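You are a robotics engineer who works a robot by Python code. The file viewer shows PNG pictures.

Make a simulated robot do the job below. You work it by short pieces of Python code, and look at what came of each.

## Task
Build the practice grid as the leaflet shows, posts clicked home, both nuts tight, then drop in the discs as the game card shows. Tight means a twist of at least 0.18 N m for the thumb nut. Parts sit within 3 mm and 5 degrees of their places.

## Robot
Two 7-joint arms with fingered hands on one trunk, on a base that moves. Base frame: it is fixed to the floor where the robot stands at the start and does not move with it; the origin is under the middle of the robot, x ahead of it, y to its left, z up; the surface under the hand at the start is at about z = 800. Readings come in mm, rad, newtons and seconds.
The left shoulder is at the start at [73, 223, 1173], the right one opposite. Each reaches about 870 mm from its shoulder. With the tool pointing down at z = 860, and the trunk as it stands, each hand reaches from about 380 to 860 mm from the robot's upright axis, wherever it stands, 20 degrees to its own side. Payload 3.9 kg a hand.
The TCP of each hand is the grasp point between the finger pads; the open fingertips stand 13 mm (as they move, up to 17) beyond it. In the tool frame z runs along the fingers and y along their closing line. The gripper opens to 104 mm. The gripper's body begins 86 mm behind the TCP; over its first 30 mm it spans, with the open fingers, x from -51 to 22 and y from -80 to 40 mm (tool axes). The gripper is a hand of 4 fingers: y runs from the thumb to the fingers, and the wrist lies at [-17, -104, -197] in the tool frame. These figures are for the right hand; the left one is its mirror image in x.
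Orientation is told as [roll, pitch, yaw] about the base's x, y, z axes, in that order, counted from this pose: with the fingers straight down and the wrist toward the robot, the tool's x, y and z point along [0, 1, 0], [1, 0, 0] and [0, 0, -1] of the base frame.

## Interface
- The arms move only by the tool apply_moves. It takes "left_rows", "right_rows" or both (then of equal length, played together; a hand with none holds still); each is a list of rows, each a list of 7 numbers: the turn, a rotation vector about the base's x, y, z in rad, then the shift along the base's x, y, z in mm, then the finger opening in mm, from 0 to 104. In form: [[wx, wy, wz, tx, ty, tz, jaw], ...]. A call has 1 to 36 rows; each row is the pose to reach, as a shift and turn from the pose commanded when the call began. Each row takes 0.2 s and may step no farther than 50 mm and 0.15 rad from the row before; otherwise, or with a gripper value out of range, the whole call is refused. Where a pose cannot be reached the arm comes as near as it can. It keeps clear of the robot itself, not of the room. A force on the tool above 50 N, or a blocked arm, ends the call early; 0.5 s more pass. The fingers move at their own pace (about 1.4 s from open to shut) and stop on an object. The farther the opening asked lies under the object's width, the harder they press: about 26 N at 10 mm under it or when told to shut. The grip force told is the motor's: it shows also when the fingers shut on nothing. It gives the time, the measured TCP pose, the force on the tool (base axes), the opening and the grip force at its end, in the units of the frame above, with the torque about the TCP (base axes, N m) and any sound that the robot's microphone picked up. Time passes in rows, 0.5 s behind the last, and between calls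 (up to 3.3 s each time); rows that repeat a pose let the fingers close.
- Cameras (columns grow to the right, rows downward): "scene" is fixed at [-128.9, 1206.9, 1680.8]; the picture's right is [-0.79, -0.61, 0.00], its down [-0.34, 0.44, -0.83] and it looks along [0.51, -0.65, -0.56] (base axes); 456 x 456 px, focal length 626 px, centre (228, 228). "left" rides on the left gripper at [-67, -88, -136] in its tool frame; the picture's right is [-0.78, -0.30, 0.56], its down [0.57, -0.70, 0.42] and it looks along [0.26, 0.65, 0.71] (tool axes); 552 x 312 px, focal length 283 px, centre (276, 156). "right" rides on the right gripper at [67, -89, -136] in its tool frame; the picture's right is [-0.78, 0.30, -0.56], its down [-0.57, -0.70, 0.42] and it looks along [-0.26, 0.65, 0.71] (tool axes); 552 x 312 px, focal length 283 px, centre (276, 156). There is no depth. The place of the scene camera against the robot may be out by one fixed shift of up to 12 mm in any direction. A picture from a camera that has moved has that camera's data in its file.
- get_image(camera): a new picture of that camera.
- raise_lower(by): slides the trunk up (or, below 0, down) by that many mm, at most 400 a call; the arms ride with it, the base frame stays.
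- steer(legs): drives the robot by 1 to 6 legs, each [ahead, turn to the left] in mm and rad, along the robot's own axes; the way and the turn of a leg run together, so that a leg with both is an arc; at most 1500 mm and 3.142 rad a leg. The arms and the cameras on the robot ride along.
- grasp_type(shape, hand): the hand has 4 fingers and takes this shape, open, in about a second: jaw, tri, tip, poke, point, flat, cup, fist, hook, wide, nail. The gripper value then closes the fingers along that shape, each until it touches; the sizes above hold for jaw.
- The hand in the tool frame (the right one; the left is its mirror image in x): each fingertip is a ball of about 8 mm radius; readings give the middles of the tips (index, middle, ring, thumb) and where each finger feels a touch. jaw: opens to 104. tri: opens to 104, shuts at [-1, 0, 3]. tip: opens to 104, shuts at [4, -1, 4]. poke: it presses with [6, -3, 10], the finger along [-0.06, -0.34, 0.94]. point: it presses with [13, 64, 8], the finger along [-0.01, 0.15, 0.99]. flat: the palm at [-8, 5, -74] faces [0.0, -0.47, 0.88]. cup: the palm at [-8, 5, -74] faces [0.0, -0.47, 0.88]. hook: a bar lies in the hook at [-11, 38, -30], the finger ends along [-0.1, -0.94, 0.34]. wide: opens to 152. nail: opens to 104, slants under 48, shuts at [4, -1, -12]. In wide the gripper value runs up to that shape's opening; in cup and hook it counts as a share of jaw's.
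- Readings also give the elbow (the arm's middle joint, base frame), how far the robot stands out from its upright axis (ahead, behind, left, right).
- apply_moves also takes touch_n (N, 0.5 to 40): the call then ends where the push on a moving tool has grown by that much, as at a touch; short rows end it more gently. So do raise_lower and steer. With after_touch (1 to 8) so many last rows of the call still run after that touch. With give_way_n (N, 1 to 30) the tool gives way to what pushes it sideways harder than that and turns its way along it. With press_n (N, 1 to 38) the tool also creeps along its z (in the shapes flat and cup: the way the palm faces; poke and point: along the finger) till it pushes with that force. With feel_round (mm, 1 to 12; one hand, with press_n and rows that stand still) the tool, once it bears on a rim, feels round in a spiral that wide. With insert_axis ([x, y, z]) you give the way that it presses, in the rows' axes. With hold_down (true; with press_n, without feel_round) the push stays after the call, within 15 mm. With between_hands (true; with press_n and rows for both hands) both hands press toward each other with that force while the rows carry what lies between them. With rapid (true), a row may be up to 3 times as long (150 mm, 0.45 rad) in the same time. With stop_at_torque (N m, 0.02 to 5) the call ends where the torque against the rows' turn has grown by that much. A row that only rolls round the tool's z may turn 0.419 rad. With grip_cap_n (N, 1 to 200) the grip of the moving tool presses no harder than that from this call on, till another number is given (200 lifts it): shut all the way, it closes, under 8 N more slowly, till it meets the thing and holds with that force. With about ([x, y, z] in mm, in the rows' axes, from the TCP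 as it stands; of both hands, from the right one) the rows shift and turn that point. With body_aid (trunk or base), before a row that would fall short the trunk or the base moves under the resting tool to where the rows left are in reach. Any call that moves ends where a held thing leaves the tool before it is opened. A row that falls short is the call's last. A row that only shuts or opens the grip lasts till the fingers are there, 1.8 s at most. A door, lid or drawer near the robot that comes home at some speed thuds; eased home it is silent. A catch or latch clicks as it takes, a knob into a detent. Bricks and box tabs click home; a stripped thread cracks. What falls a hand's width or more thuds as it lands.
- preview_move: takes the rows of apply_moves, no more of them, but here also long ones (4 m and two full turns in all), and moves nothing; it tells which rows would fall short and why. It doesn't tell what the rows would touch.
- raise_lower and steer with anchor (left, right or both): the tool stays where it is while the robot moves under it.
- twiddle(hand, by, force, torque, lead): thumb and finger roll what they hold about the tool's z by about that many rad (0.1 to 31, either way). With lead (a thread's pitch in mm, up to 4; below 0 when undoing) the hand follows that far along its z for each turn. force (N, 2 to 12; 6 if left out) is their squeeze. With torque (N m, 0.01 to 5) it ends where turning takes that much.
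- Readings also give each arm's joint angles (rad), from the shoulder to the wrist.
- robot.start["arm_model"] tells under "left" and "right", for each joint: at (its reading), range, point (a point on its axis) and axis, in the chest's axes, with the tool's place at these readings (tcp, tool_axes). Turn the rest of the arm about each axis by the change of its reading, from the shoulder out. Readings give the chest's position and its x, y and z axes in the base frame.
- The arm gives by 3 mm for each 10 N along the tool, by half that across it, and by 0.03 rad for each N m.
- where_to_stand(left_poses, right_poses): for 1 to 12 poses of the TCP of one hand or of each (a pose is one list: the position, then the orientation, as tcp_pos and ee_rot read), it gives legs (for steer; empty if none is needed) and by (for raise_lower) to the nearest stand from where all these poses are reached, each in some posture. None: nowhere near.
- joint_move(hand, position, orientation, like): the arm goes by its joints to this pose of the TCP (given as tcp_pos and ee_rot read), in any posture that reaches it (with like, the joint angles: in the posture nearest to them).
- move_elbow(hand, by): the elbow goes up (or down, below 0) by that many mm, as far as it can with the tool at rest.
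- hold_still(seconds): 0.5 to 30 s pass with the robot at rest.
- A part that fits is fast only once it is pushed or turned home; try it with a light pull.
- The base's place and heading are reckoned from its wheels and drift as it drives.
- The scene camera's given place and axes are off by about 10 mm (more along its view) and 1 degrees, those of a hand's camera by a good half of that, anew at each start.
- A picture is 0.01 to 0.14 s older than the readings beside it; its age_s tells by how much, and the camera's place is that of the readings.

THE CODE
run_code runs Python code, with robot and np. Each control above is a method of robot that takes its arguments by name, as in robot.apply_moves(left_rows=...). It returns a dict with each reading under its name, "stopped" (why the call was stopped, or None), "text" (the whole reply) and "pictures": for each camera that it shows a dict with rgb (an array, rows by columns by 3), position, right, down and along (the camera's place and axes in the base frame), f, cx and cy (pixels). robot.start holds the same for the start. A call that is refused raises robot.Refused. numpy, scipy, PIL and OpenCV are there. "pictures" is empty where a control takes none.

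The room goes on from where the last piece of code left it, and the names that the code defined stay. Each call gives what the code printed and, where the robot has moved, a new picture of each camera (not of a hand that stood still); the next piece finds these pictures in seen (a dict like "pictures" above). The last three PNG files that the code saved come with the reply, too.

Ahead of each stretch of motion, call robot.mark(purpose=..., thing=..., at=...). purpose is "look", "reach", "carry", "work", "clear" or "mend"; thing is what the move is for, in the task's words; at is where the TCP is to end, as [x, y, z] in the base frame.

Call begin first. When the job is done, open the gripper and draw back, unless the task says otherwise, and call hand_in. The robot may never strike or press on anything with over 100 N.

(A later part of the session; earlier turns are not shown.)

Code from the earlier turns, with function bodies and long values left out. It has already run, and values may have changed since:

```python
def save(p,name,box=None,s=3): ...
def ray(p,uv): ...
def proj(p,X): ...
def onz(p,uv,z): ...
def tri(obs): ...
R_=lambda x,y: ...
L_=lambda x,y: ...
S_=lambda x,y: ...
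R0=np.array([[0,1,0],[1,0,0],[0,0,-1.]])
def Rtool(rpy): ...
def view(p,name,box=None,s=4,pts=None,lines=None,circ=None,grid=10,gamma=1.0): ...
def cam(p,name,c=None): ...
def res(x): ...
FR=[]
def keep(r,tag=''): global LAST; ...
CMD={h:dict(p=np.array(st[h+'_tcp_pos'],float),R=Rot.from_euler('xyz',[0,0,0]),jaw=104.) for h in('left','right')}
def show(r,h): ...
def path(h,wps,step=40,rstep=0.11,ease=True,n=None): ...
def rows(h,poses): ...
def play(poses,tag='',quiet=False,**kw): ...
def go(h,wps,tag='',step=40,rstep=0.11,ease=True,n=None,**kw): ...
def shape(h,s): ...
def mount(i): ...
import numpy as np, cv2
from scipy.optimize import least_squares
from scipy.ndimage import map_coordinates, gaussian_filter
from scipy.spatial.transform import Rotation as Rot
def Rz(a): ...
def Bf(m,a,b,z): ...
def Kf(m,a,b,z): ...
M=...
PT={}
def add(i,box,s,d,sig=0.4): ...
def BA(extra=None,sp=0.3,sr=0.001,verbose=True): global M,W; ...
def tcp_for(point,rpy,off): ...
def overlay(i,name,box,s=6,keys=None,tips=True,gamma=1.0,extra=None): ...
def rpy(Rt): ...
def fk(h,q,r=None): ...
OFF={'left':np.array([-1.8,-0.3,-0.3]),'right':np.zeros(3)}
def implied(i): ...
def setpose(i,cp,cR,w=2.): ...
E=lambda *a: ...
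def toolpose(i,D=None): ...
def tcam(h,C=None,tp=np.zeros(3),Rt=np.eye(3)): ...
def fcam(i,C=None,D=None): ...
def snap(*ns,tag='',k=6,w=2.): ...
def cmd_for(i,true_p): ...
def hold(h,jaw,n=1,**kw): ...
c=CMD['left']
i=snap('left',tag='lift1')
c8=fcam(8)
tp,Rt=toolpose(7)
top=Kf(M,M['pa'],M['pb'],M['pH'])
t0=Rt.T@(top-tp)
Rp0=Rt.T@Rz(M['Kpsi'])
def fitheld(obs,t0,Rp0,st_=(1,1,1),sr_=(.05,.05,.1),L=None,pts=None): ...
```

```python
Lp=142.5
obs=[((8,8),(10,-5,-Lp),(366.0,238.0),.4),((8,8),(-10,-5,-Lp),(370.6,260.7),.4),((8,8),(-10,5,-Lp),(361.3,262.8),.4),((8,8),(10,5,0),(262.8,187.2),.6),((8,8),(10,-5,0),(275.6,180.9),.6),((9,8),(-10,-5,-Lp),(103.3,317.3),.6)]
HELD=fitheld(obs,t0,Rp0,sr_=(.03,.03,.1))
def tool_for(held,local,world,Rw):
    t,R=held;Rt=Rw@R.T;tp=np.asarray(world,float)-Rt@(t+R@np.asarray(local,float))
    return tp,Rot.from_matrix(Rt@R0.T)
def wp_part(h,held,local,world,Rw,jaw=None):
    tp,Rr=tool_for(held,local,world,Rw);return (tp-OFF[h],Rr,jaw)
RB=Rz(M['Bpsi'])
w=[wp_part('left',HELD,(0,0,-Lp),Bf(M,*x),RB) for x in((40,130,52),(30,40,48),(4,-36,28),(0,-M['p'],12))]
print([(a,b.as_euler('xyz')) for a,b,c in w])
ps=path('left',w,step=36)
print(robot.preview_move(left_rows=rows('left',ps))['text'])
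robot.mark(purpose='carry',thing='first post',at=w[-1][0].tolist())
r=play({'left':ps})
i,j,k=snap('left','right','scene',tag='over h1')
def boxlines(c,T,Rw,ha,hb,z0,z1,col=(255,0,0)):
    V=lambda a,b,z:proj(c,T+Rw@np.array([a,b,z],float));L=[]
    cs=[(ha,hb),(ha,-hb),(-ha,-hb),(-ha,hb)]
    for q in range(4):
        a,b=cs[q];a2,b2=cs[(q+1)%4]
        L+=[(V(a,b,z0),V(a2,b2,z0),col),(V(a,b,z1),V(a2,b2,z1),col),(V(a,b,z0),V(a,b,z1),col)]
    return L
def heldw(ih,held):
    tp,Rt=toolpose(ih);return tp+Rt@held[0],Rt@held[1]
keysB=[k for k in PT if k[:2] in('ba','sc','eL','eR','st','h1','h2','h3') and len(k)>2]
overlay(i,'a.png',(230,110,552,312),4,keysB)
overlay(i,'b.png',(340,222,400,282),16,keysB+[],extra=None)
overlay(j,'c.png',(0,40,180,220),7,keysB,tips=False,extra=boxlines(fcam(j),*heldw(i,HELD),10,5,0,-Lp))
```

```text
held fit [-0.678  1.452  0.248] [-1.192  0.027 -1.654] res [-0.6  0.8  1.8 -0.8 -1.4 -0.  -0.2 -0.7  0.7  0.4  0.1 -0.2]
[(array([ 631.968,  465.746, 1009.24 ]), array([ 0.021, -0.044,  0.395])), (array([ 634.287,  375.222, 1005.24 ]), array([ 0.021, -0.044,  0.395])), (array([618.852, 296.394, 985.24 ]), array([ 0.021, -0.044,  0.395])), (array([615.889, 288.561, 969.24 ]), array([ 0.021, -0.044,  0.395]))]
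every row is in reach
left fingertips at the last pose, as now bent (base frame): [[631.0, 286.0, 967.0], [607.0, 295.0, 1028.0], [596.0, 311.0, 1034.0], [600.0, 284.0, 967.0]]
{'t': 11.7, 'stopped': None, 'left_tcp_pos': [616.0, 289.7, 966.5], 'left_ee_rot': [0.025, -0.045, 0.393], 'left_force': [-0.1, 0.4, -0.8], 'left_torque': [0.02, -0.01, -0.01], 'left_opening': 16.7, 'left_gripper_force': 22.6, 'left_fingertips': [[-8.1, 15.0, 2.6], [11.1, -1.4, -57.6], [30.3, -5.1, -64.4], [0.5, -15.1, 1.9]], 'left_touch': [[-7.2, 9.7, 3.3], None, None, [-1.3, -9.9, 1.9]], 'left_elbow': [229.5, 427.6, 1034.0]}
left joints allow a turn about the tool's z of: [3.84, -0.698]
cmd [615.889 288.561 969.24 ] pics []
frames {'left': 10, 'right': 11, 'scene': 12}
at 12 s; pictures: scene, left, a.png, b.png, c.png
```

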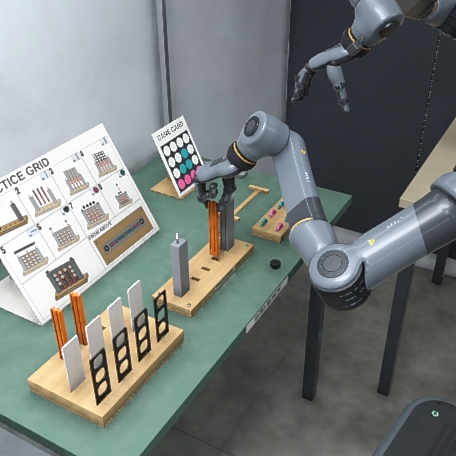

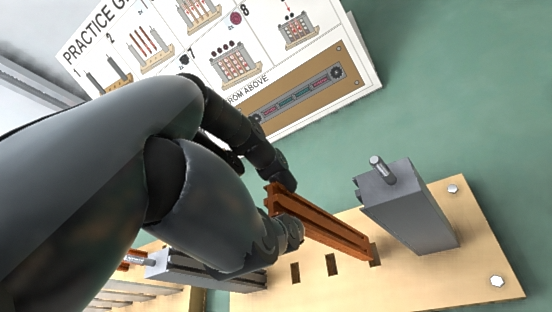

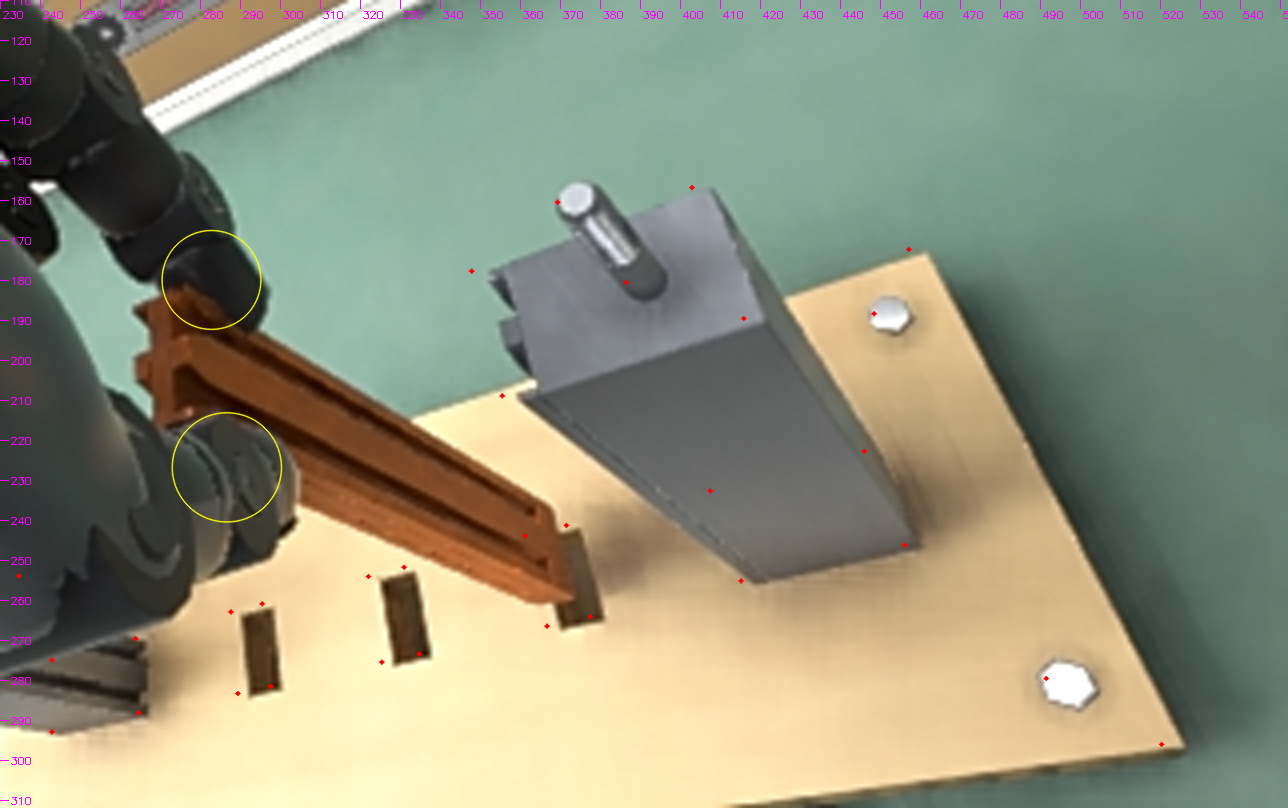

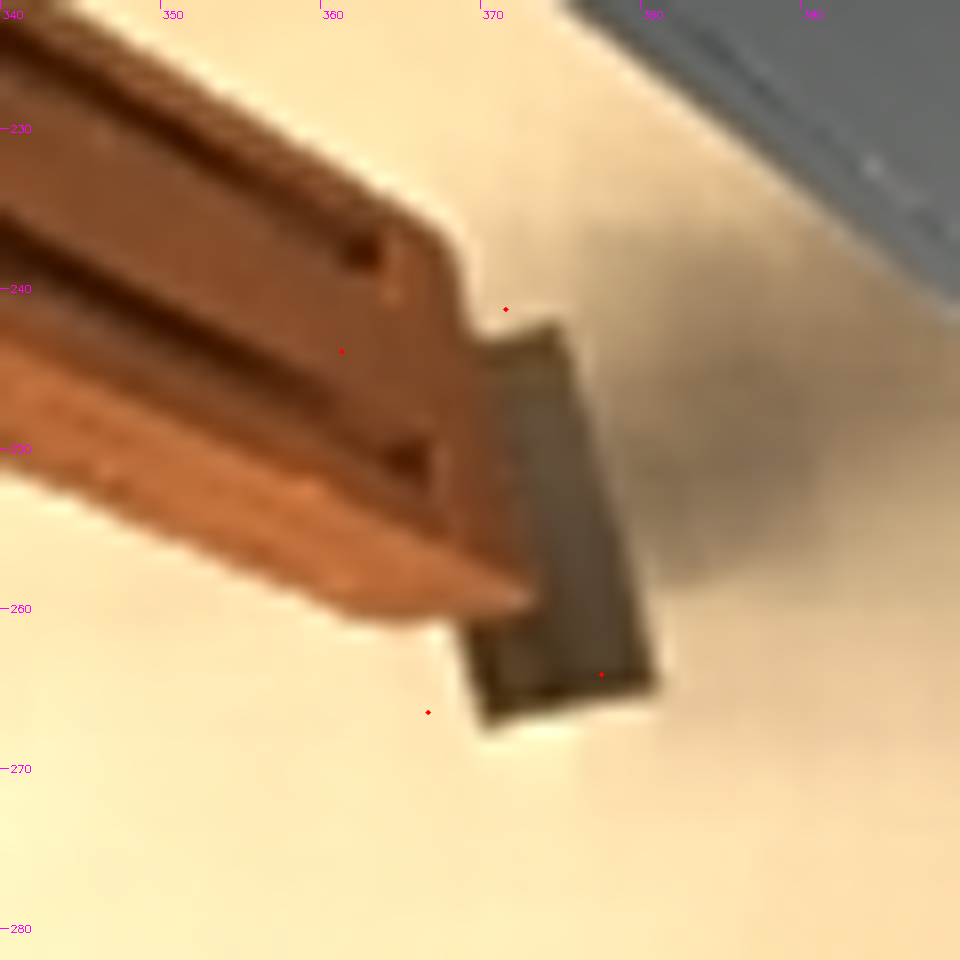

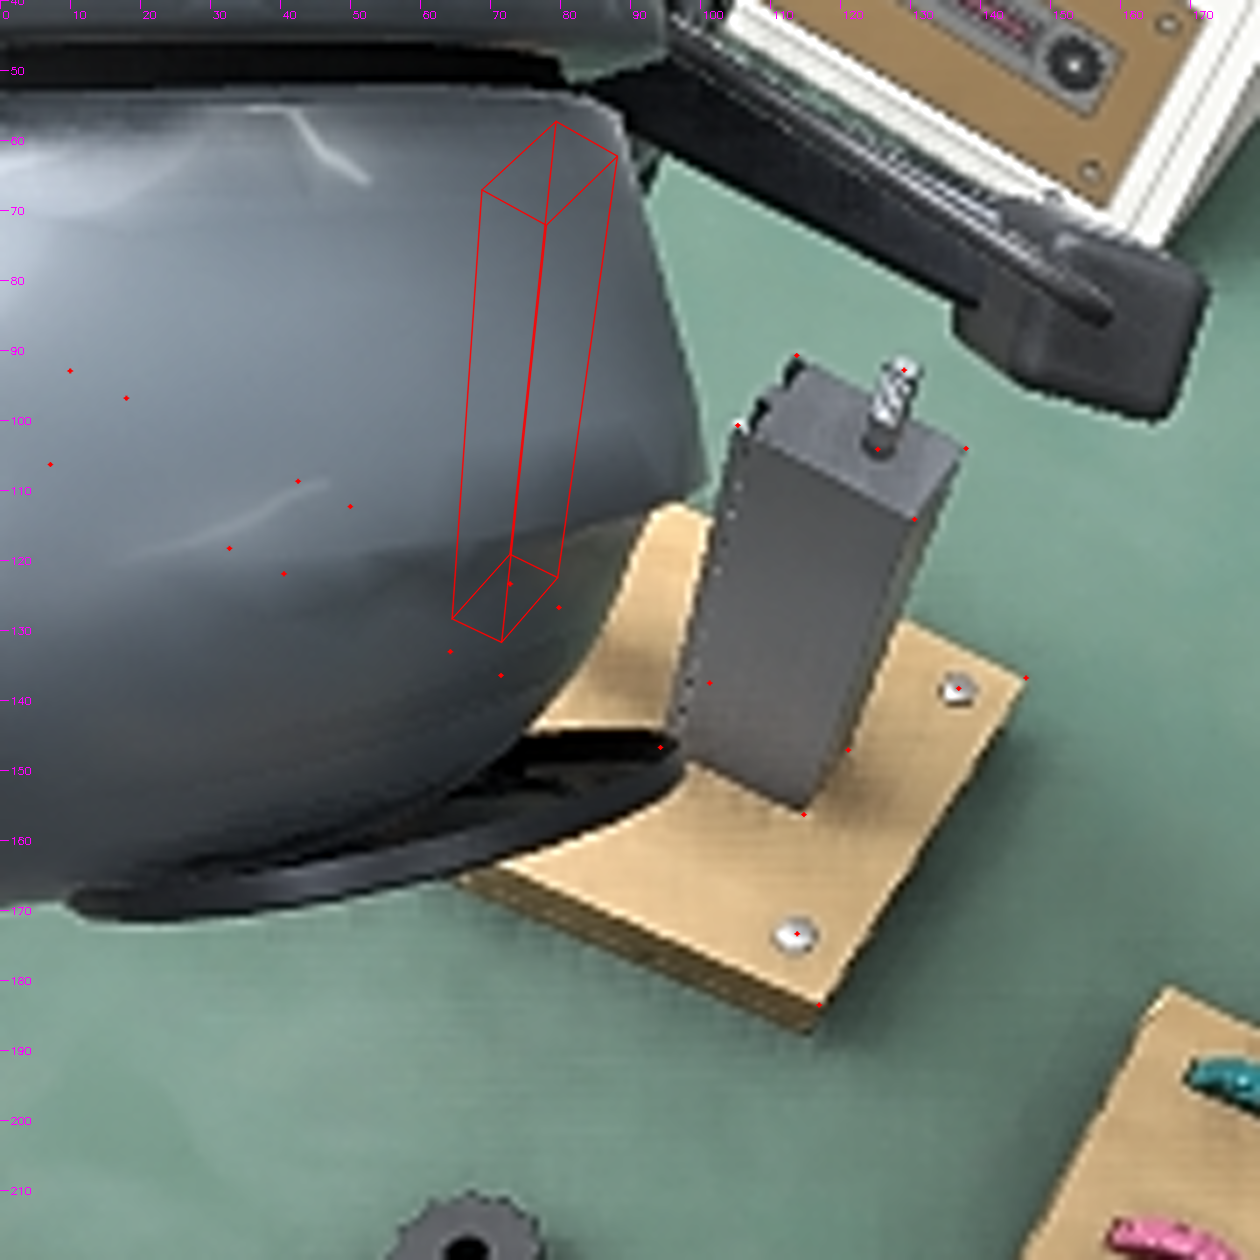

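```python
add(10,(230,110),4,dict(baseBR=(928,252),baseFR=(1186,748),screwBR=(891,314),screwFR=(1068,683),studR=(576,198),studbR=(647,281),eRtBo=(711,187),eRtFo=(765,320),eRbFo=(921,547),eRbFi=(756,584),eRtFi=(516,397),eRtBi=(488,273),h2BL=(380,580),h2BR=(415,571),h2FR=(432,658),h2FL=(394,665),h3BL=(241,614),h3BR=(273,608),h3FR=(282,690),h3FL=(249,697),eLbFi=(149,716)),0.45)
add(10,(340,222),16,dict(h1BR=(558,319),h1FR=(663,693),h1FL=(486,733)),0.35)
view(FR[10]['p'],'a.png',(200,0,400,150),6)
view(FR[10]['p'],'b.png',(250,170,320,240),14,grid=5,gamma=0.7)
view(FR[12]['p'],'c.png',(190,185,250,275),12,grid=5)
```

```text
at 12 s; pictures: a.png, b.png, c.png
```

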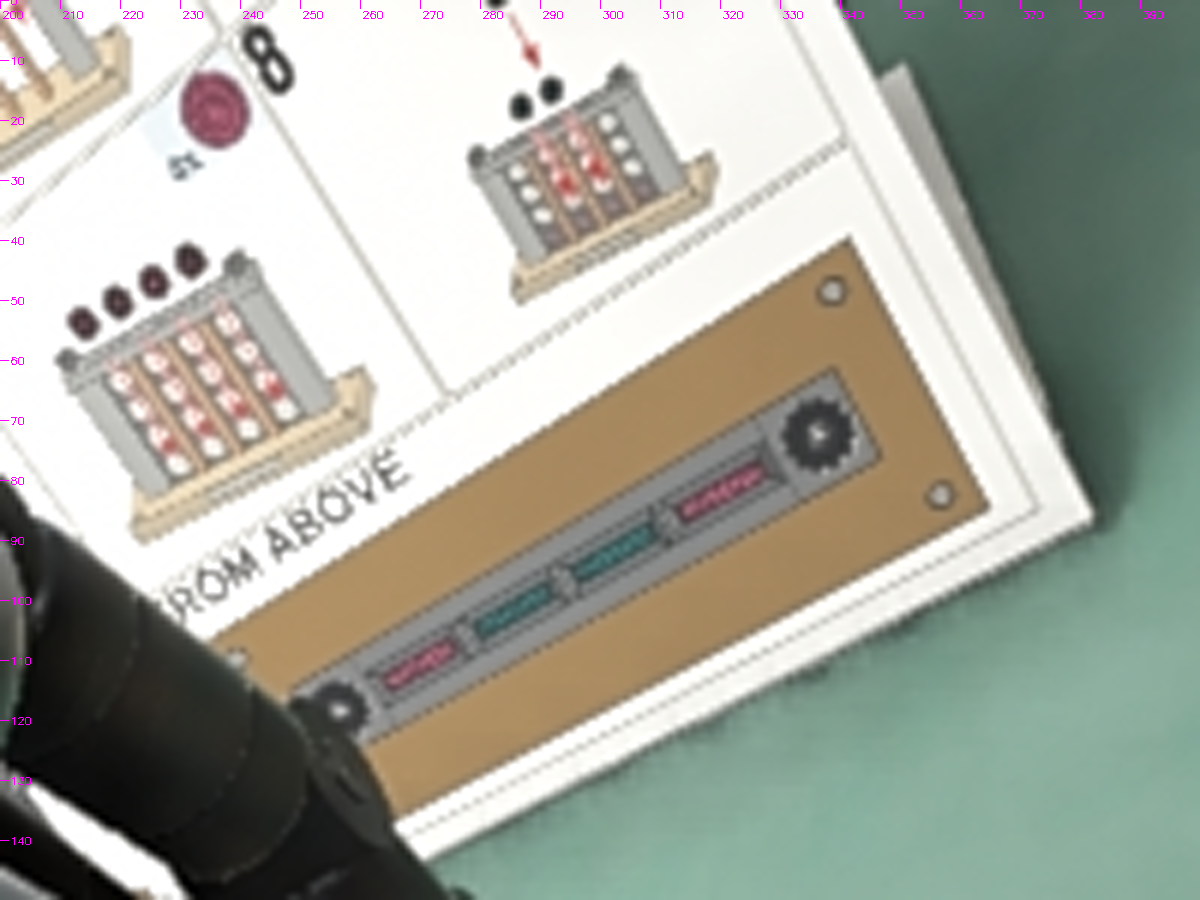

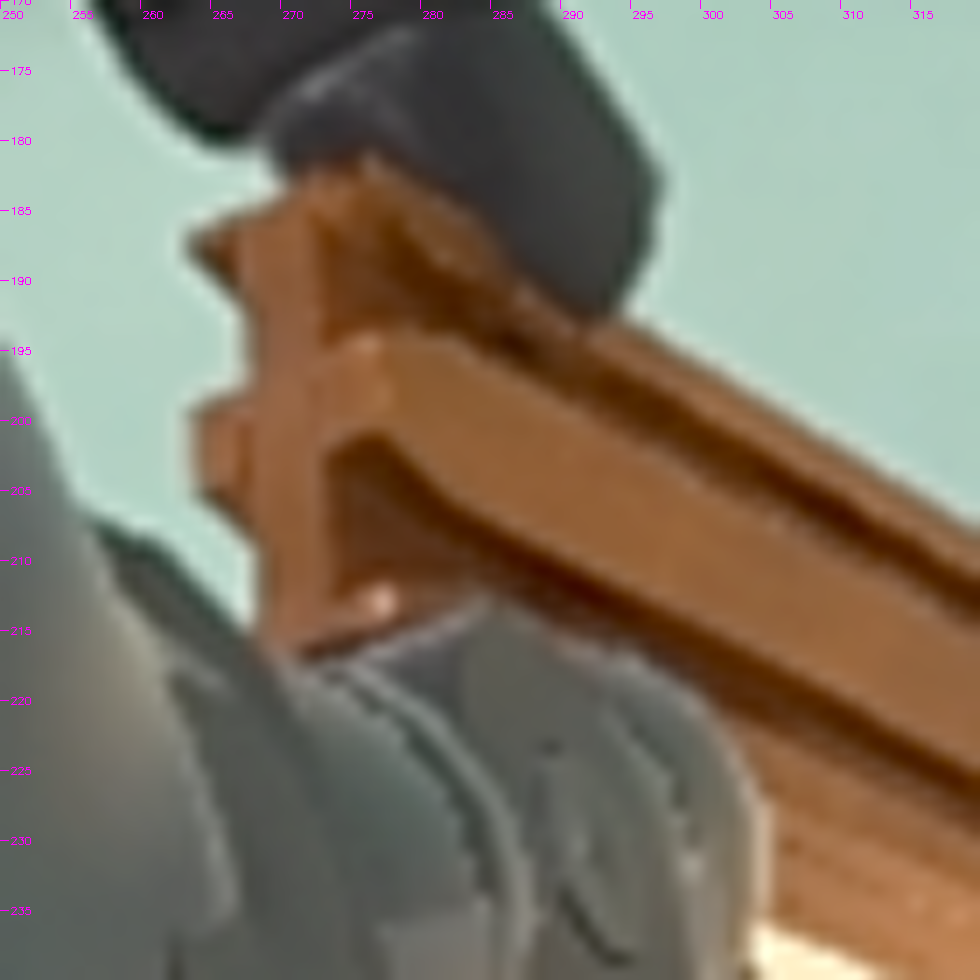

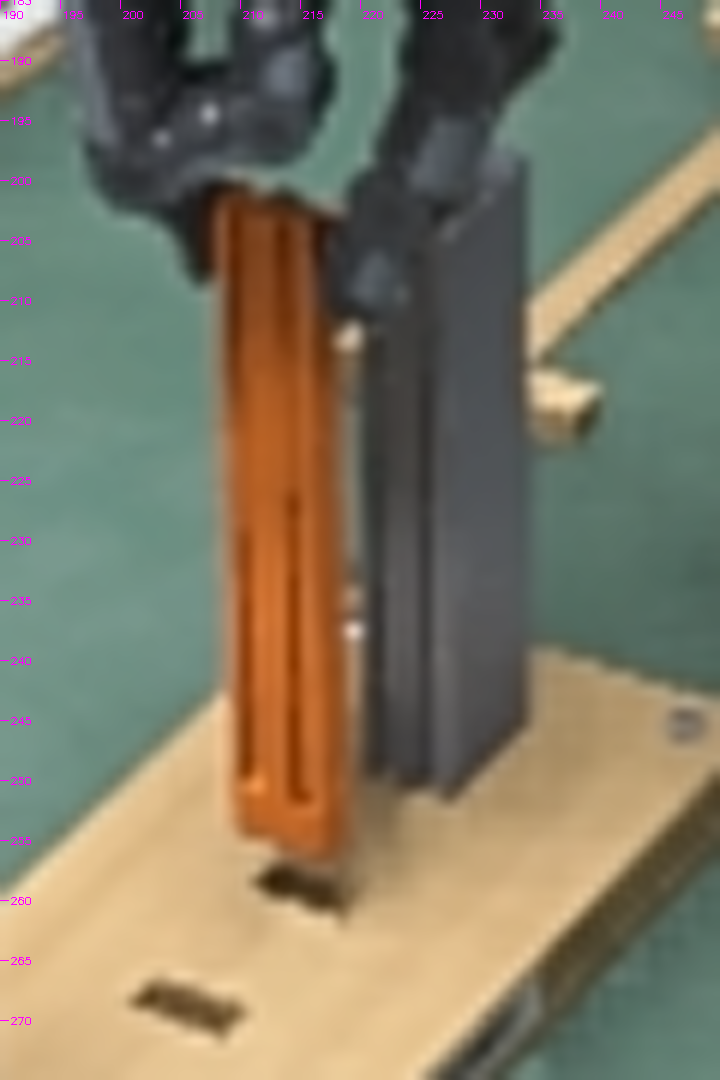

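```python
add(10,(200,0),6,dict(leafBR=(1097,521),lf3=(940,495),lf6=(832,290),lf5=(818,434),lf4=(339,709)),0.4)
s=BA(sp=0.7,sr=0.002)
def edgefind(img,uv0,uv1,n,rng=2.5,prior=2.0,pol=0):
    """subpixel edge points near the image segment; returns t, points, normal, strength"""
    d=uv1-uv0;Ln=np.linalg.norm(d);d=d/Ln;nn=np.array([-d[1],d[0]])
    ts=(np.arange(n)+.5)/n;ss=np.arange(-rng-1,rng+1.01,.2);tt=np.linspace(-1,1,5)*min(1.5,Ln/n/2)
    G=uv0+ts[:,None,None,None]*Ln*d+ss[None,:,None,None]*nn+tt[None,None,:,None]*d
    V=np.stack([map_coordinates(img[...,c],[G[...,1]-.5,G[...,0]-.5],order=1,mode='nearest').mean(2) for c in range(3)],-1)
    from scipy.ndimage import gaussian_filter1d as g1
    D=g1(V,2.5,axis=1,order=1)/.2;g=np.linalg.norm(D,axis=2)
    if pol: g=g*((D.sum(2)*pol)>0)
    gw=g*np.exp(-.5*(ss/prior)**2)*(np.abs(ss)<=rng)
    out=[]
    for q in range(n):
        k=np.argmax(gw[q])
        while 0<k<len(ss)-1 and g[q,k+1]>g[q,k]: k+=1
        while 0<k<len(ss)-1 and g[q,k-1]>g[q,k]: k-=1
        if k<=0 or k>=len(ss)-1: continue
        den=g[q,k-1]-2*g[q,k]+g[q,k+1];o=ss[k]+(.1*(g[q,k-1]-g[q,k+1])/den if den<0 else 0)
        pt=uv0+ts[q]*Ln*d+o*nn
        if 1<pt[0]<img.shape[1]-1 and 1<pt[1]<img.shape[0]-1: out.append((pt,g[q,k]))
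    return out
def linedist(c,A,B,pts):
    a,b=proj(c,A),proj(c,B);d=(b-a)/np.linalg.norm(b-a);return (pts-a)@np.array([-d[1],d[0]])
def fitheld2(ih,segs,prior,st_=(1,1,1),sr_=(.03,.03,.1),init=None,ptsobs=(),rngs=(4,2.5,1.5),minS=8,verbose=True):
    """segs: (frame, A, B, n) in part coordinates"""
    t0,Rp0=prior;tp,Rt=toolpose(ih)
    un=lambda x:(t0+Rp0@x[:3],Rp0@Rot.from_rotvec(x[3:6]).as_matrix())
    x=np.zeros(6)
    if init is not None: x=np.r_[Rp0.T@(init[0]-t0),Rot.from_matrix(Rp0.T@init[1]).as_rotvec()]
    cs={i:fcam(i) for i in {s[0] for s in segs}|{o[0] for o in ptsobs}};ims={i:FR[i]['p']['rgb'].astype(float) for i in cs}
    Wd=lambda x,X:tp+Rt@(un(x)[0]+un(x)[1]@np.array(X,float))
    for rng in rngs:
        E_=[]
        for sg in segs:
            i,A,B,n=sg[:4]
            e=[p for p,g in edgefind(ims[i],proj(cs[i],Wd(x,A)),proj(cs[i],Wd(x,B)),n,rng,rng*.8,sg[4] if len(sg)>4 else 0) if g>minS]
            if e: E_.append((i,A,B,np.array(e)))
        def res(x):
            r=[x[:3]/st_,x[3:6]/sr_]
            for i,A,B,e in E_: r.append(linedist(cs[i],Wd(x,A),Wd(x,B),e)/(0.5 if FR[i]['n']!='scene' else 0.8))
            for i,X,uv,sg in ptsobs: r.append((proj(cs[i],Wd(x,X))-uv)/sg)
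            return np.concatenate(r)
        s=least_squares(res,x,x_scale='jac',loss='soft_l1');x=s.x
    if verbose: print('held',x[:3],np.degrees(x[3:]),'edge res',[(i,len(e),round(float(np.median(linedist(cs[i],Wd(x,A),Wd(x,B),e))),2)) for i,A,B,e in E_])
    global EPTS;EPTS=E_
    return un(x)
def inB(X): return Rz(M['Bpsi']).T@(np.asarray(X)-[M['Bx'],M['By'],M['Bz']])
def report(ih,held,L):
    T,Rw=heldw(ih,held);print('top in B',inB(T),'foot in B',inB(T+Rw@[0,0,-L]),'tilt deg (about a,b,z)',np.degrees(Rot.from_matrix(Rz(M['Bpsi']).T@Rw).as_rotvec()))
tp,Rt=toolpose(7);top=Kf(M,M['pa'],M['pb'],M['pH']);PR=(Rt.T@(top-tp),Rt.T@Rz(M['Kpsi']))
pd_,pw_=10.1,4.9
def postsegs(i,j=None):
    S=[(i,(pd_,-pw_,-35),(pd_,-pw_,-130),12),(i,(-pd_,pw_,-62),(-pd_,pw_,-130),10),(i,(-pd_,-pw_,-60),(-pd_,-pw_,-130),8),(i,(8,-pw_,-Lp),(-8,-pw_,-Lp),6),(i,(-pd_,-3.5,-Lp),(-pd_,3.5,-Lp),3),(i,(pd_,4,0),(pd_,-3,0),3),(i,(1.5,pw_,0),(-1.5,pw_,0),2)]
    if j is not None: S+=[(j,(pd_,pw_,-30),(pd_,pw_,-130),10),(j,(-pd_,-pw_,-40),(-pd_,-pw_,-130),10),(j,(8,pw_,-Lp),(-8,pw_,-Lp),3)]
    return S
H0=fitheld([((10,10),(10,-5,-Lp),(368.3,237.0),.4),((10,10),(-10,-5,-Lp),(373.5,259.3),.4),((10,10),(10,5,0),(263,187.5),.6),((10,10),(10,-5,0),(276.5,180.8),.6)],*PR,sr_=(.03,.03,.1));report(10,H0,Lp)
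H1=fitheld2(10,postsegs(10),PR,init=H0,rngs=(2,1.5));report(10,H1,Lp)
HELD=fitheld2(10,postsegs(10,12),PR,init=H0,rngs=(2,1.5));report(10,HELD,Lp)
overlay(10,'a.png',(255,170,395,280),9,keysB,extra=boxlines(fcam(10),*heldw(10,HELD),pd_,pw_,0,-Lp,(0,0,255)))
overlay(12,'c.png',(190,185,250,275),12,keysB,extra=boxlines(fcam(12),*heldw(10,HELD),pd_,pw_,0,-Lp,(0,0,255)))
```

```text
cost 77.37437569134316 552
left [-0.599 -0.27  -0.094] [-4.686  3.405  0.7  ]
right [-0.043  0.363  0.09 ] [-0.944  8.298 -3.637]
scene [ 1.244 -0.151  0.378] [13.176  7.795  0.849]
{'Bx': 607.4, 'By': 327.8, 'Bz': 824.4, 'Bpsi': 0.135, 'La': 50.1, 'Lb': 139.5, 'p': 43.5, 'ha': 10.6, 'hb': 5.2, 'e0': 82.2, 'e1': 114.6, 'ea': 9.9, 'H': 130.1, 'sb': 102.8, 'sH': 156.0, 'sa_': 37.8, 'sb_': 127.6, 'Kx': 505.6, 'Ky': 519.7, 'Kz': 831.6, 'Kpsi': 0.138, 'KA': 175.6, 'KB': 249.3, 'pa': 150.6, 'pb': 75.1, 'pp': 49.5, 'pH': 118.4, 'pw': 5.2, 'pd': 10.4, 'wa': 85.2, 'wb': 35.2, 'ww': 19.0, 'wH': 104.1, 'wt': 1.1, 'ka': 25.4, 'kb': 35.5, 'kH': 103.2, 'kp': 60.0}
{'barnear': [838.2, -115.0, 815.0], 'cardTL': [970.0, 110.8, 979.9], 'cardTR': [986.2, -37.0, 981.9], 'drackBL': [626.3, 122.8, 821.2], 'drackBRt': [651.2, -82.2, 827.0], 'drackFL': [545.6, 116.0, 822.8], 'leafBL': [768.1, 665.8, 806.3], 'leafBR': [823.3, 249.8, 808.1], 'lf1': [832.2, 445.8, 869.0], 'lf2': [807.6, 442.6, 825.6], 'lf3': [829.6, 276.7, 826.3], 'lf4': [821.9, 428.5, 847.6], 'lf5': [840.3, 294.9, 847.2], 'lf6': [854.1, 280.0, 869.1], 'nut': [500.1, 203.8, 817.7]}
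{1: [-0.1, -0.27, -0.07, -0.12, -0.03, -0.01], 2: [0.01, 1.01, 0.98, -0.08, -0.18, 0.84], 3: [-1.04, 1.76, -0.46, -0.27, -0.09, 0.11], 5: [-0.14, -0.42, 0.15, -0.13, -0.54, -0.39], 7: [-0.64, 0.48, 0.25, -0.48, -0.24, -0.34], 8: [0.53, -0.47, -0.47, 0.4, 0.38, 0.06], 10: [2.72, -1.64, -0.16, 0.39, 1.31, -0.07]}
outl [(3, 'p2tFL', [-1.5, 1.0]), (2, 'studL', [-1.0, 0.0])]
held fit [-0.868  1.071  0.299] [-2.021 -0.195 -1.701] res [-0.7  0.3  0.6 -0.3  0.5 -1.  -0.   0.6]
top in B [  1.777 -40.641 154.428] foot in B [  2.818 -42.048  11.939] tilt deg (about a,b,z) [-0.565 -0.419 -0.092]
held [-0.633  1.562  0.026] [-2.273 -0.179 -2.674] edge res [(10, 12, 0.06), (10, 10, -0.12), (10, 8, 0.03), (10, 5, 0.09), (10, 3, -0.25), (10, 3, 0.07), (10, 2, -0.01)]
top in B [  1.999 -40.137 154.168] foot in B [  2.96  -42.177  11.686] tilt deg (about a,b,z) [-0.817 -0.394 -1.065]
held [-1.31   0.89   0.951] [-2.121 -0.324 -2.389] edge res [(10, 12, 0.1), (10, 10, -0.2), (10, 8, 0.03), (10, 5, 0.17), (10, 3, -0.14), (10, 3, 0.05), (10, 2, -0.0), (12, 10, -0.44), (12, 10, 0.15), (12, 3, -0.11)]
top in B [  1.338 -40.851 155.074] foot in B [  2.671 -42.508  12.59 ] tilt deg (about a,b,z) [-0.663 -0.541 -0.782]
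at 12 s; pictures: a.png, c.png
```

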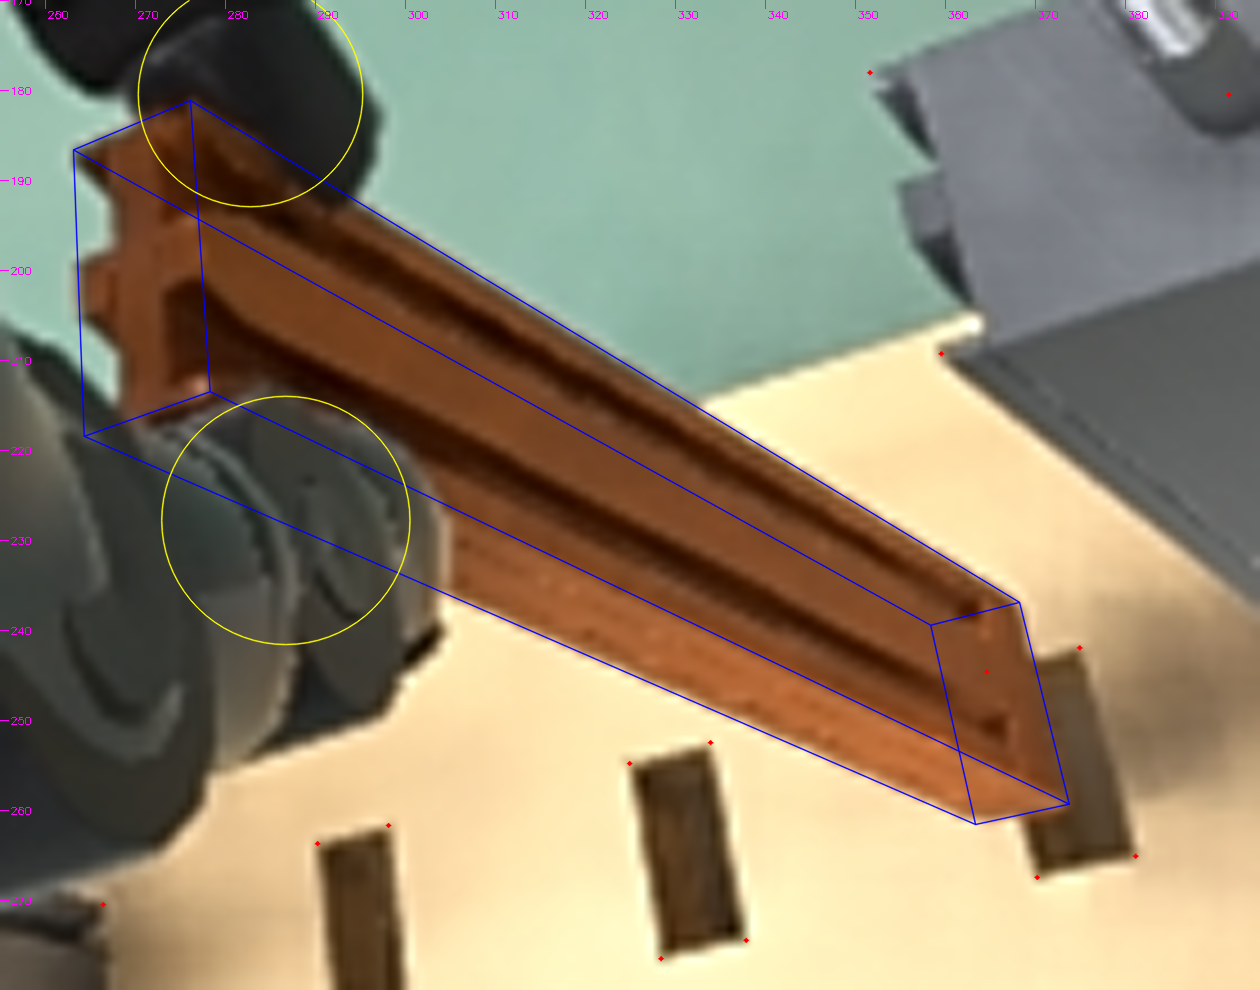

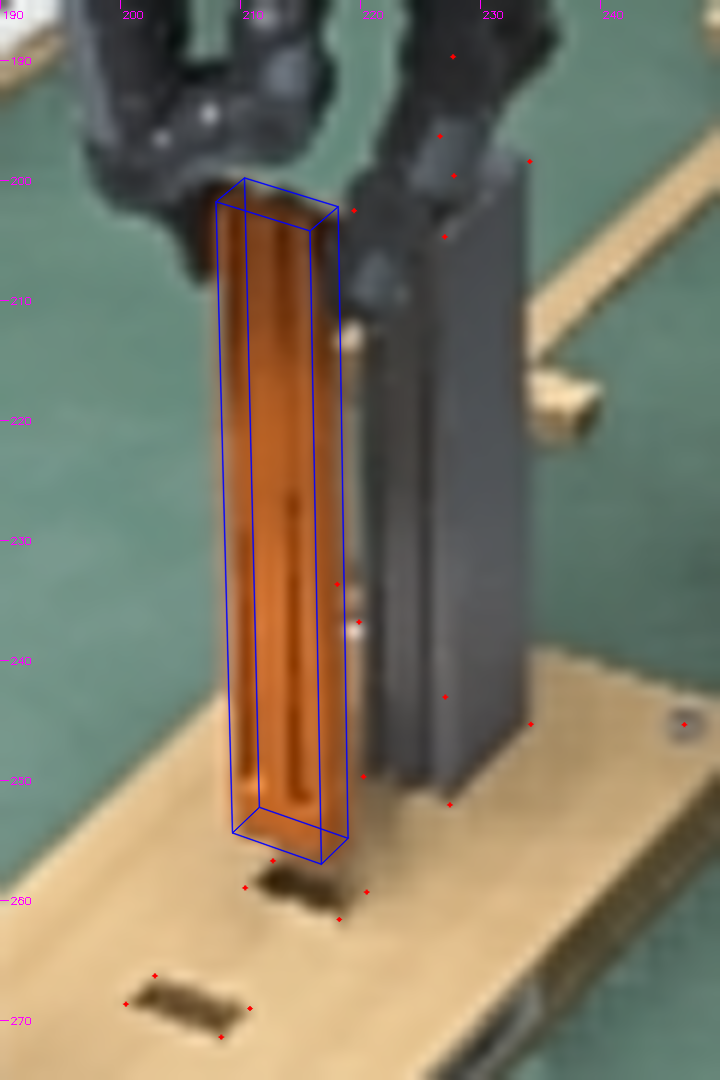

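```python
def cmd_part(ih,held,local,world,Rw,jaw=None):
    tp,Rr=tool_for(held,local,world,Rw);t0,R0_=toolpose(ih);cp,cR=FR[ih]['cmd']
    dR=Rot.from_matrix((Rr.as_matrix()@R0)@R0_.T)
    return (cp+(tp-t0),dR*cR,jaw)
RB=Rz(M['Bpsi'])
w=[cmd_part(10,HELD,(0,0,-Lp),Bf(M,0,-M['p'],z),RB,8) for z in (6,3,1,-1,-3,-5,-7)]
robot.mark(purpose='carry',thing='first post',at=w[-1][0].tolist())
r=play({'left':w},touch_n=3)
i,k=snap('left','scene',tag='in h1')
overlay(i,'a.png',(255,170,395,280),9,keysB,extra=boxlines(fcam(i),*heldw(i,HELD),pd_,pw_,0,-Lp,(0,0,255)))
report(i,HELD,Lp)
```

```text
{'t': 13.5, 'stopped': None, 'left_tcp_pos': [613.3, 284.7, 950.1], 'left_ee_rot': [0.037, -0.04, 0.408], 'left_force': [-0.9, 0.3, 0.5], 'left_torque': [0.02, 0.03, 0.01], 'left_opening': 16.7, 'left_gripper_force': 22.5, 'left_fingertips': [[-8.1, 15.0, 2.6], [11.1, -1.4, -57.6], [30.3, -5.1, -64.4], [0.5, -15.1, 1.9]], 'left_touch': [[-7.0, 10.4, 3.6], None, None, [-1.2, -9.6, 2.5]], 'left_elbow': [226.1, 426.3, 1028.8]}
left joints allow a turn about the tool's z of: [3.84, -0.698]
cmd [614.755 285.866 949.689] pics []
frames {'left': 13, 'scene': 14}
top in B [ -1.376 -45.622 137.017] foot in B [ -1.569 -46.006  -5.482] tilt deg (about a,b,z) [-0.154  0.078  0.045]
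at 14 s; pictures: scene, left, a.png
```

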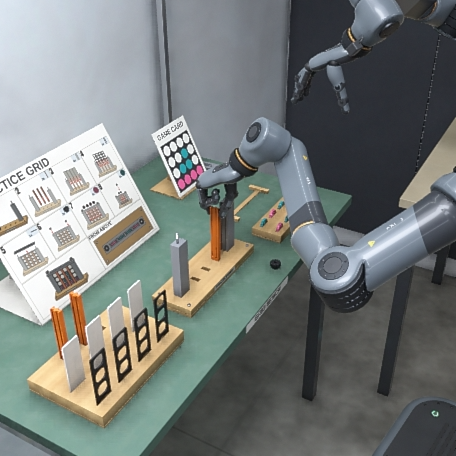

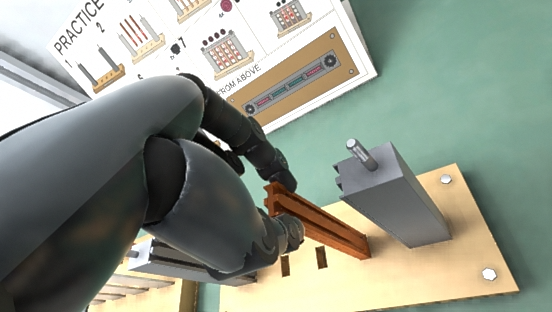

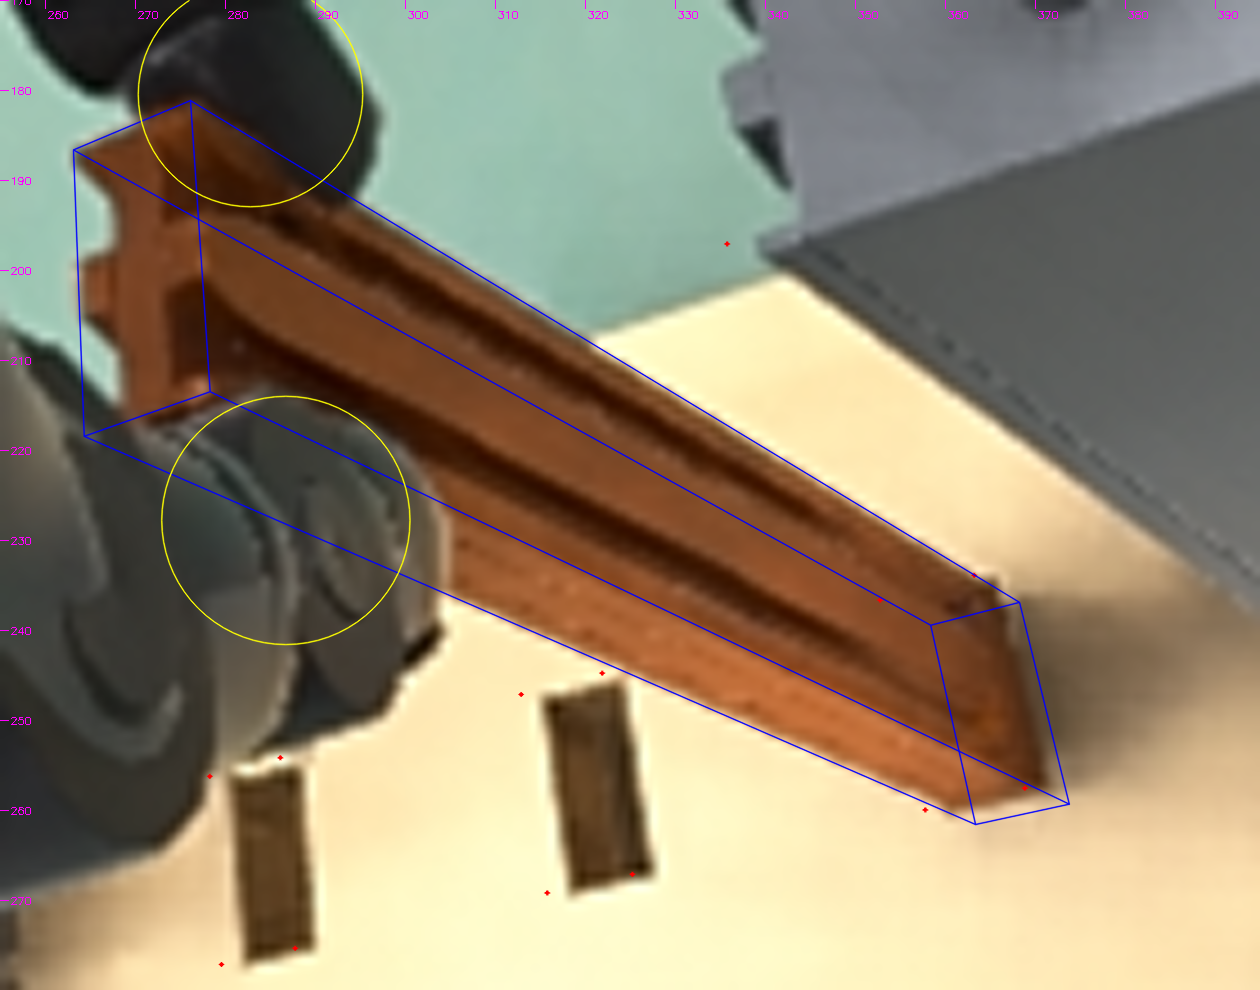

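```python
c=CMD['left']
robot.mark(purpose='work',thing='first post',at=(c['p']+[0,0,-8]).tolist())
r=play({'left':[(c['p']+[0,0,-1.5*k],c['R'],6) for k in range(1,11)]},touch_n=18)
print(r['text'])
i,k=snap('left','scene',tag='pressed h1',w=0.01)
overlay(i,'a.png',(255,170,395,280),9,keysB,extra=boxlines(fcam(i),*heldw(i,HELD),pd_,pw_,0,-Lp,(0,0,255)))
report(i,HELD,Lp)
```

```text
{'t': 15.8, 'stopped': None, 'left_tcp_pos': [614.2, 285.1, 940.9], 'left_ee_rot': [0.036, -0.048, 0.411], 'left_force': [0.8, 1.2, 8.7], 'left_torque': [-0.04, -0.01, 0.03], 'left_opening': 16.1, 'left_gripper_force': 25.8, 'left_fingertips': [[-8.1, 15.0, 2.6], [11.1, -1.4, -57.6], [30.3, -5.1, -64.4], [0.8, -14.8, 2.2]], 'left_touch': [[-6.6, 10.3, 3.4], None, None, [-1.3, -9.2, 1.6]], 'left_elbow': [221.9, 425.7, 1025.4]}
left joints allow a turn about the tool's z of: [3.84, -0.698] | heard: snap
cmd [614.755 285.866 934.689] pics []
t: 15.8
left_tcp_pos: [614.2, 285.1, 940.9]
left_ee_rot: [0.036, -0.048, 0.411]
left_force: [0.8, 1.2, 8.7]
left_torque: [-0.04, -0.01, 0.03]
left_opening: 16.1
left_gripper_force: 25.8
left_shape: tip
left_fingertips: [[-8.1, 15.0, 2.6], [11.1, -1.4, -57.6], [30.3, -5.1, -64.4], [0.8, -14.8, 2.2]]
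left_touch: [[-6.6, 10.3, 3.4], -, -, [-1.3, -9.2, 1.6]]
left_joint angles: [0.51, 0.888, -0.506, 1.944, 0.415, -1.56, 1.098]
left_elbow: [221.9, 425.7, 1025.4]
right_tcp_pos: [487.1, 68.6, 1166.2]
right_ee_rot: [0.001, 0.001, 0.001]
right_force: [-0.1, 1.1, 0.0]
right_torque: [-0.02, 0.03, -0.01]
right_opening: 103.7
right_gripper_force: 0.1
right_shape: jaw
right_fingertips: [[12.6, 59.0, 3.5], [-11.6, 59.5, 4.5], [-35.5, 59.2, 0.4], [-0.5, -59.7, 1.4]]
right_joint angles: [1.819, 0.726, -1.08, 1.667, -1.829, 1.679, -1.848]
right_elbow: [354.0, -284.0, 1303.0]
left joints allow a turn about the tool's z of: [3.84, -0.698]
trunk travel left (down, up): [-625.0, 315.0]
robot x, y, heading: [1.5, 0.1, 0.0]
stands out: [660.0, 235.0, 505.0, 348.0]
chest position: [-0.6, -0.3, 1172.2]
chest axes: [[1.0, 0.0002, 0.0008], [-0.0002, 1.0, 0.0002], [-0.0008, -0.0002, 1.0]]
heard: snap
frames {'left': 15, 'scene': 16}
top in B [ -1.355 -45.707 127.826] foot in B [ -0.11  -45.76  -14.668] tilt deg (about a,b,z) [-0.022 -0.5    0.143]
at 16 s; pictures: scene, left, a.png
```

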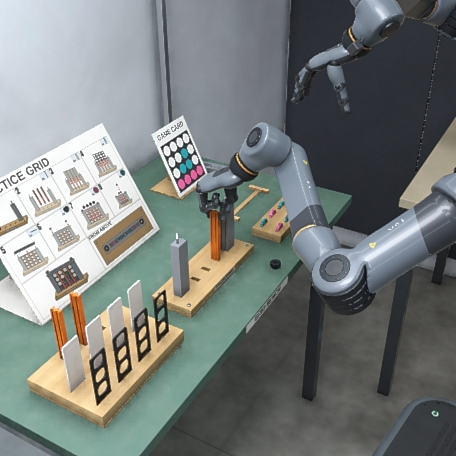

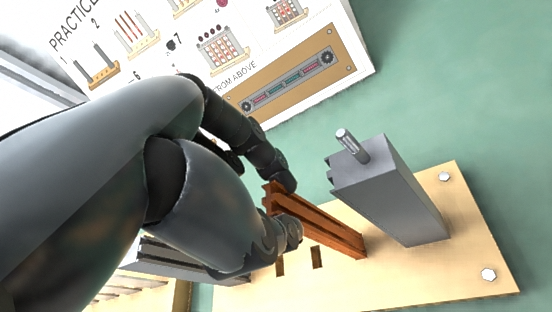

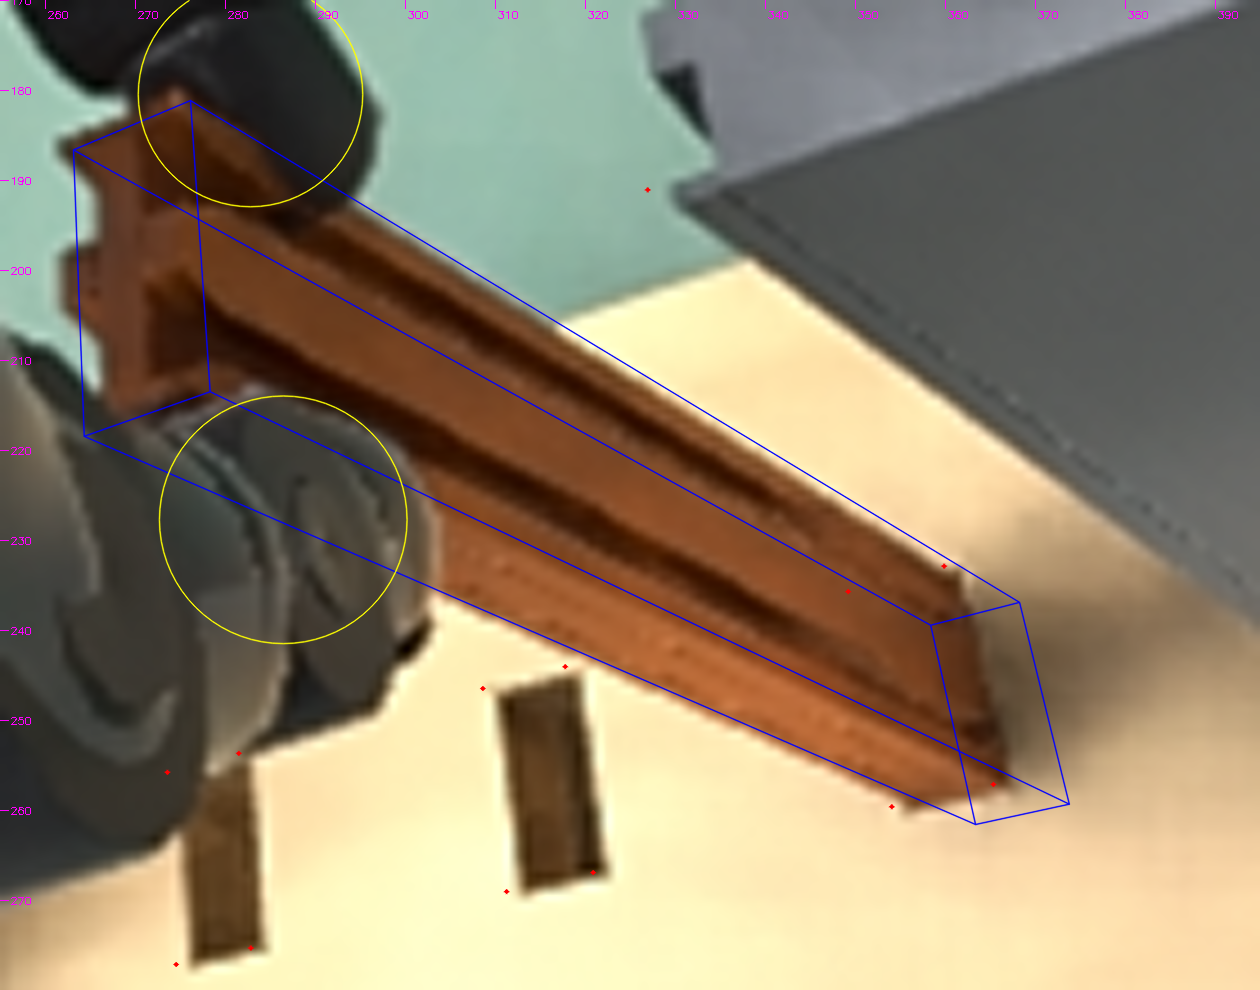

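```python
add(15,(255,170),9,dict(h2BL=(495,693),h2BR=(580,673),h2FR=(608,877),h2FL=(523,896),h3FL=(192,968),h3FR=(268,952),h1FL=(905,812),h1FR=(1012,786),eRtFi=(668,194)),0.45)
add(13,(255,170),9,dict(h2BL=(541,697),h2BR=(625,679),h2FR=(656,877),h2FL=(570,897),h3FL=(245,967),h3FR=(317,950),h3BL=(229,776),h3BR=(301,764),eRtFi=(755,247)),0.45)
c=CMD['left']
r=play({'left':[(c['p']+[0,0,1.2*k],c['R'],6) for k in range(1,8)]},touch_n=13)
```

```text
{'t': 17.5, 'stopped': None, 'left_tcp_pos': [613.9, 285.3, 941.5], 'left_ee_rot': [0.035, -0.041, 0.406], 'left_force': [2.1, 1.8, -0.7], 'left_torque': [0.0, 0.0, 0.03], 'left_opening': 16.2, 'left_gripper_force': 26.1, 'left_fingertips': [[-8.1, 15.0, 2.6], [11.1, -1.4, -57.6], [30.3, -5.1, -64.4], [0.8, -14.8, 2.2]], 'left_touch': [[-7.3, 9.8, 2.8], None, None, [-1.1, -9.8, 2.1]], 'left_elbow': [225.7, 428.4, 1028.3]}
left joints allow a turn about the tool's z of: [3.84, -0.698]
cmd [614.755 285.866 943.089] pics []
at 18 s; pictures: scene
```

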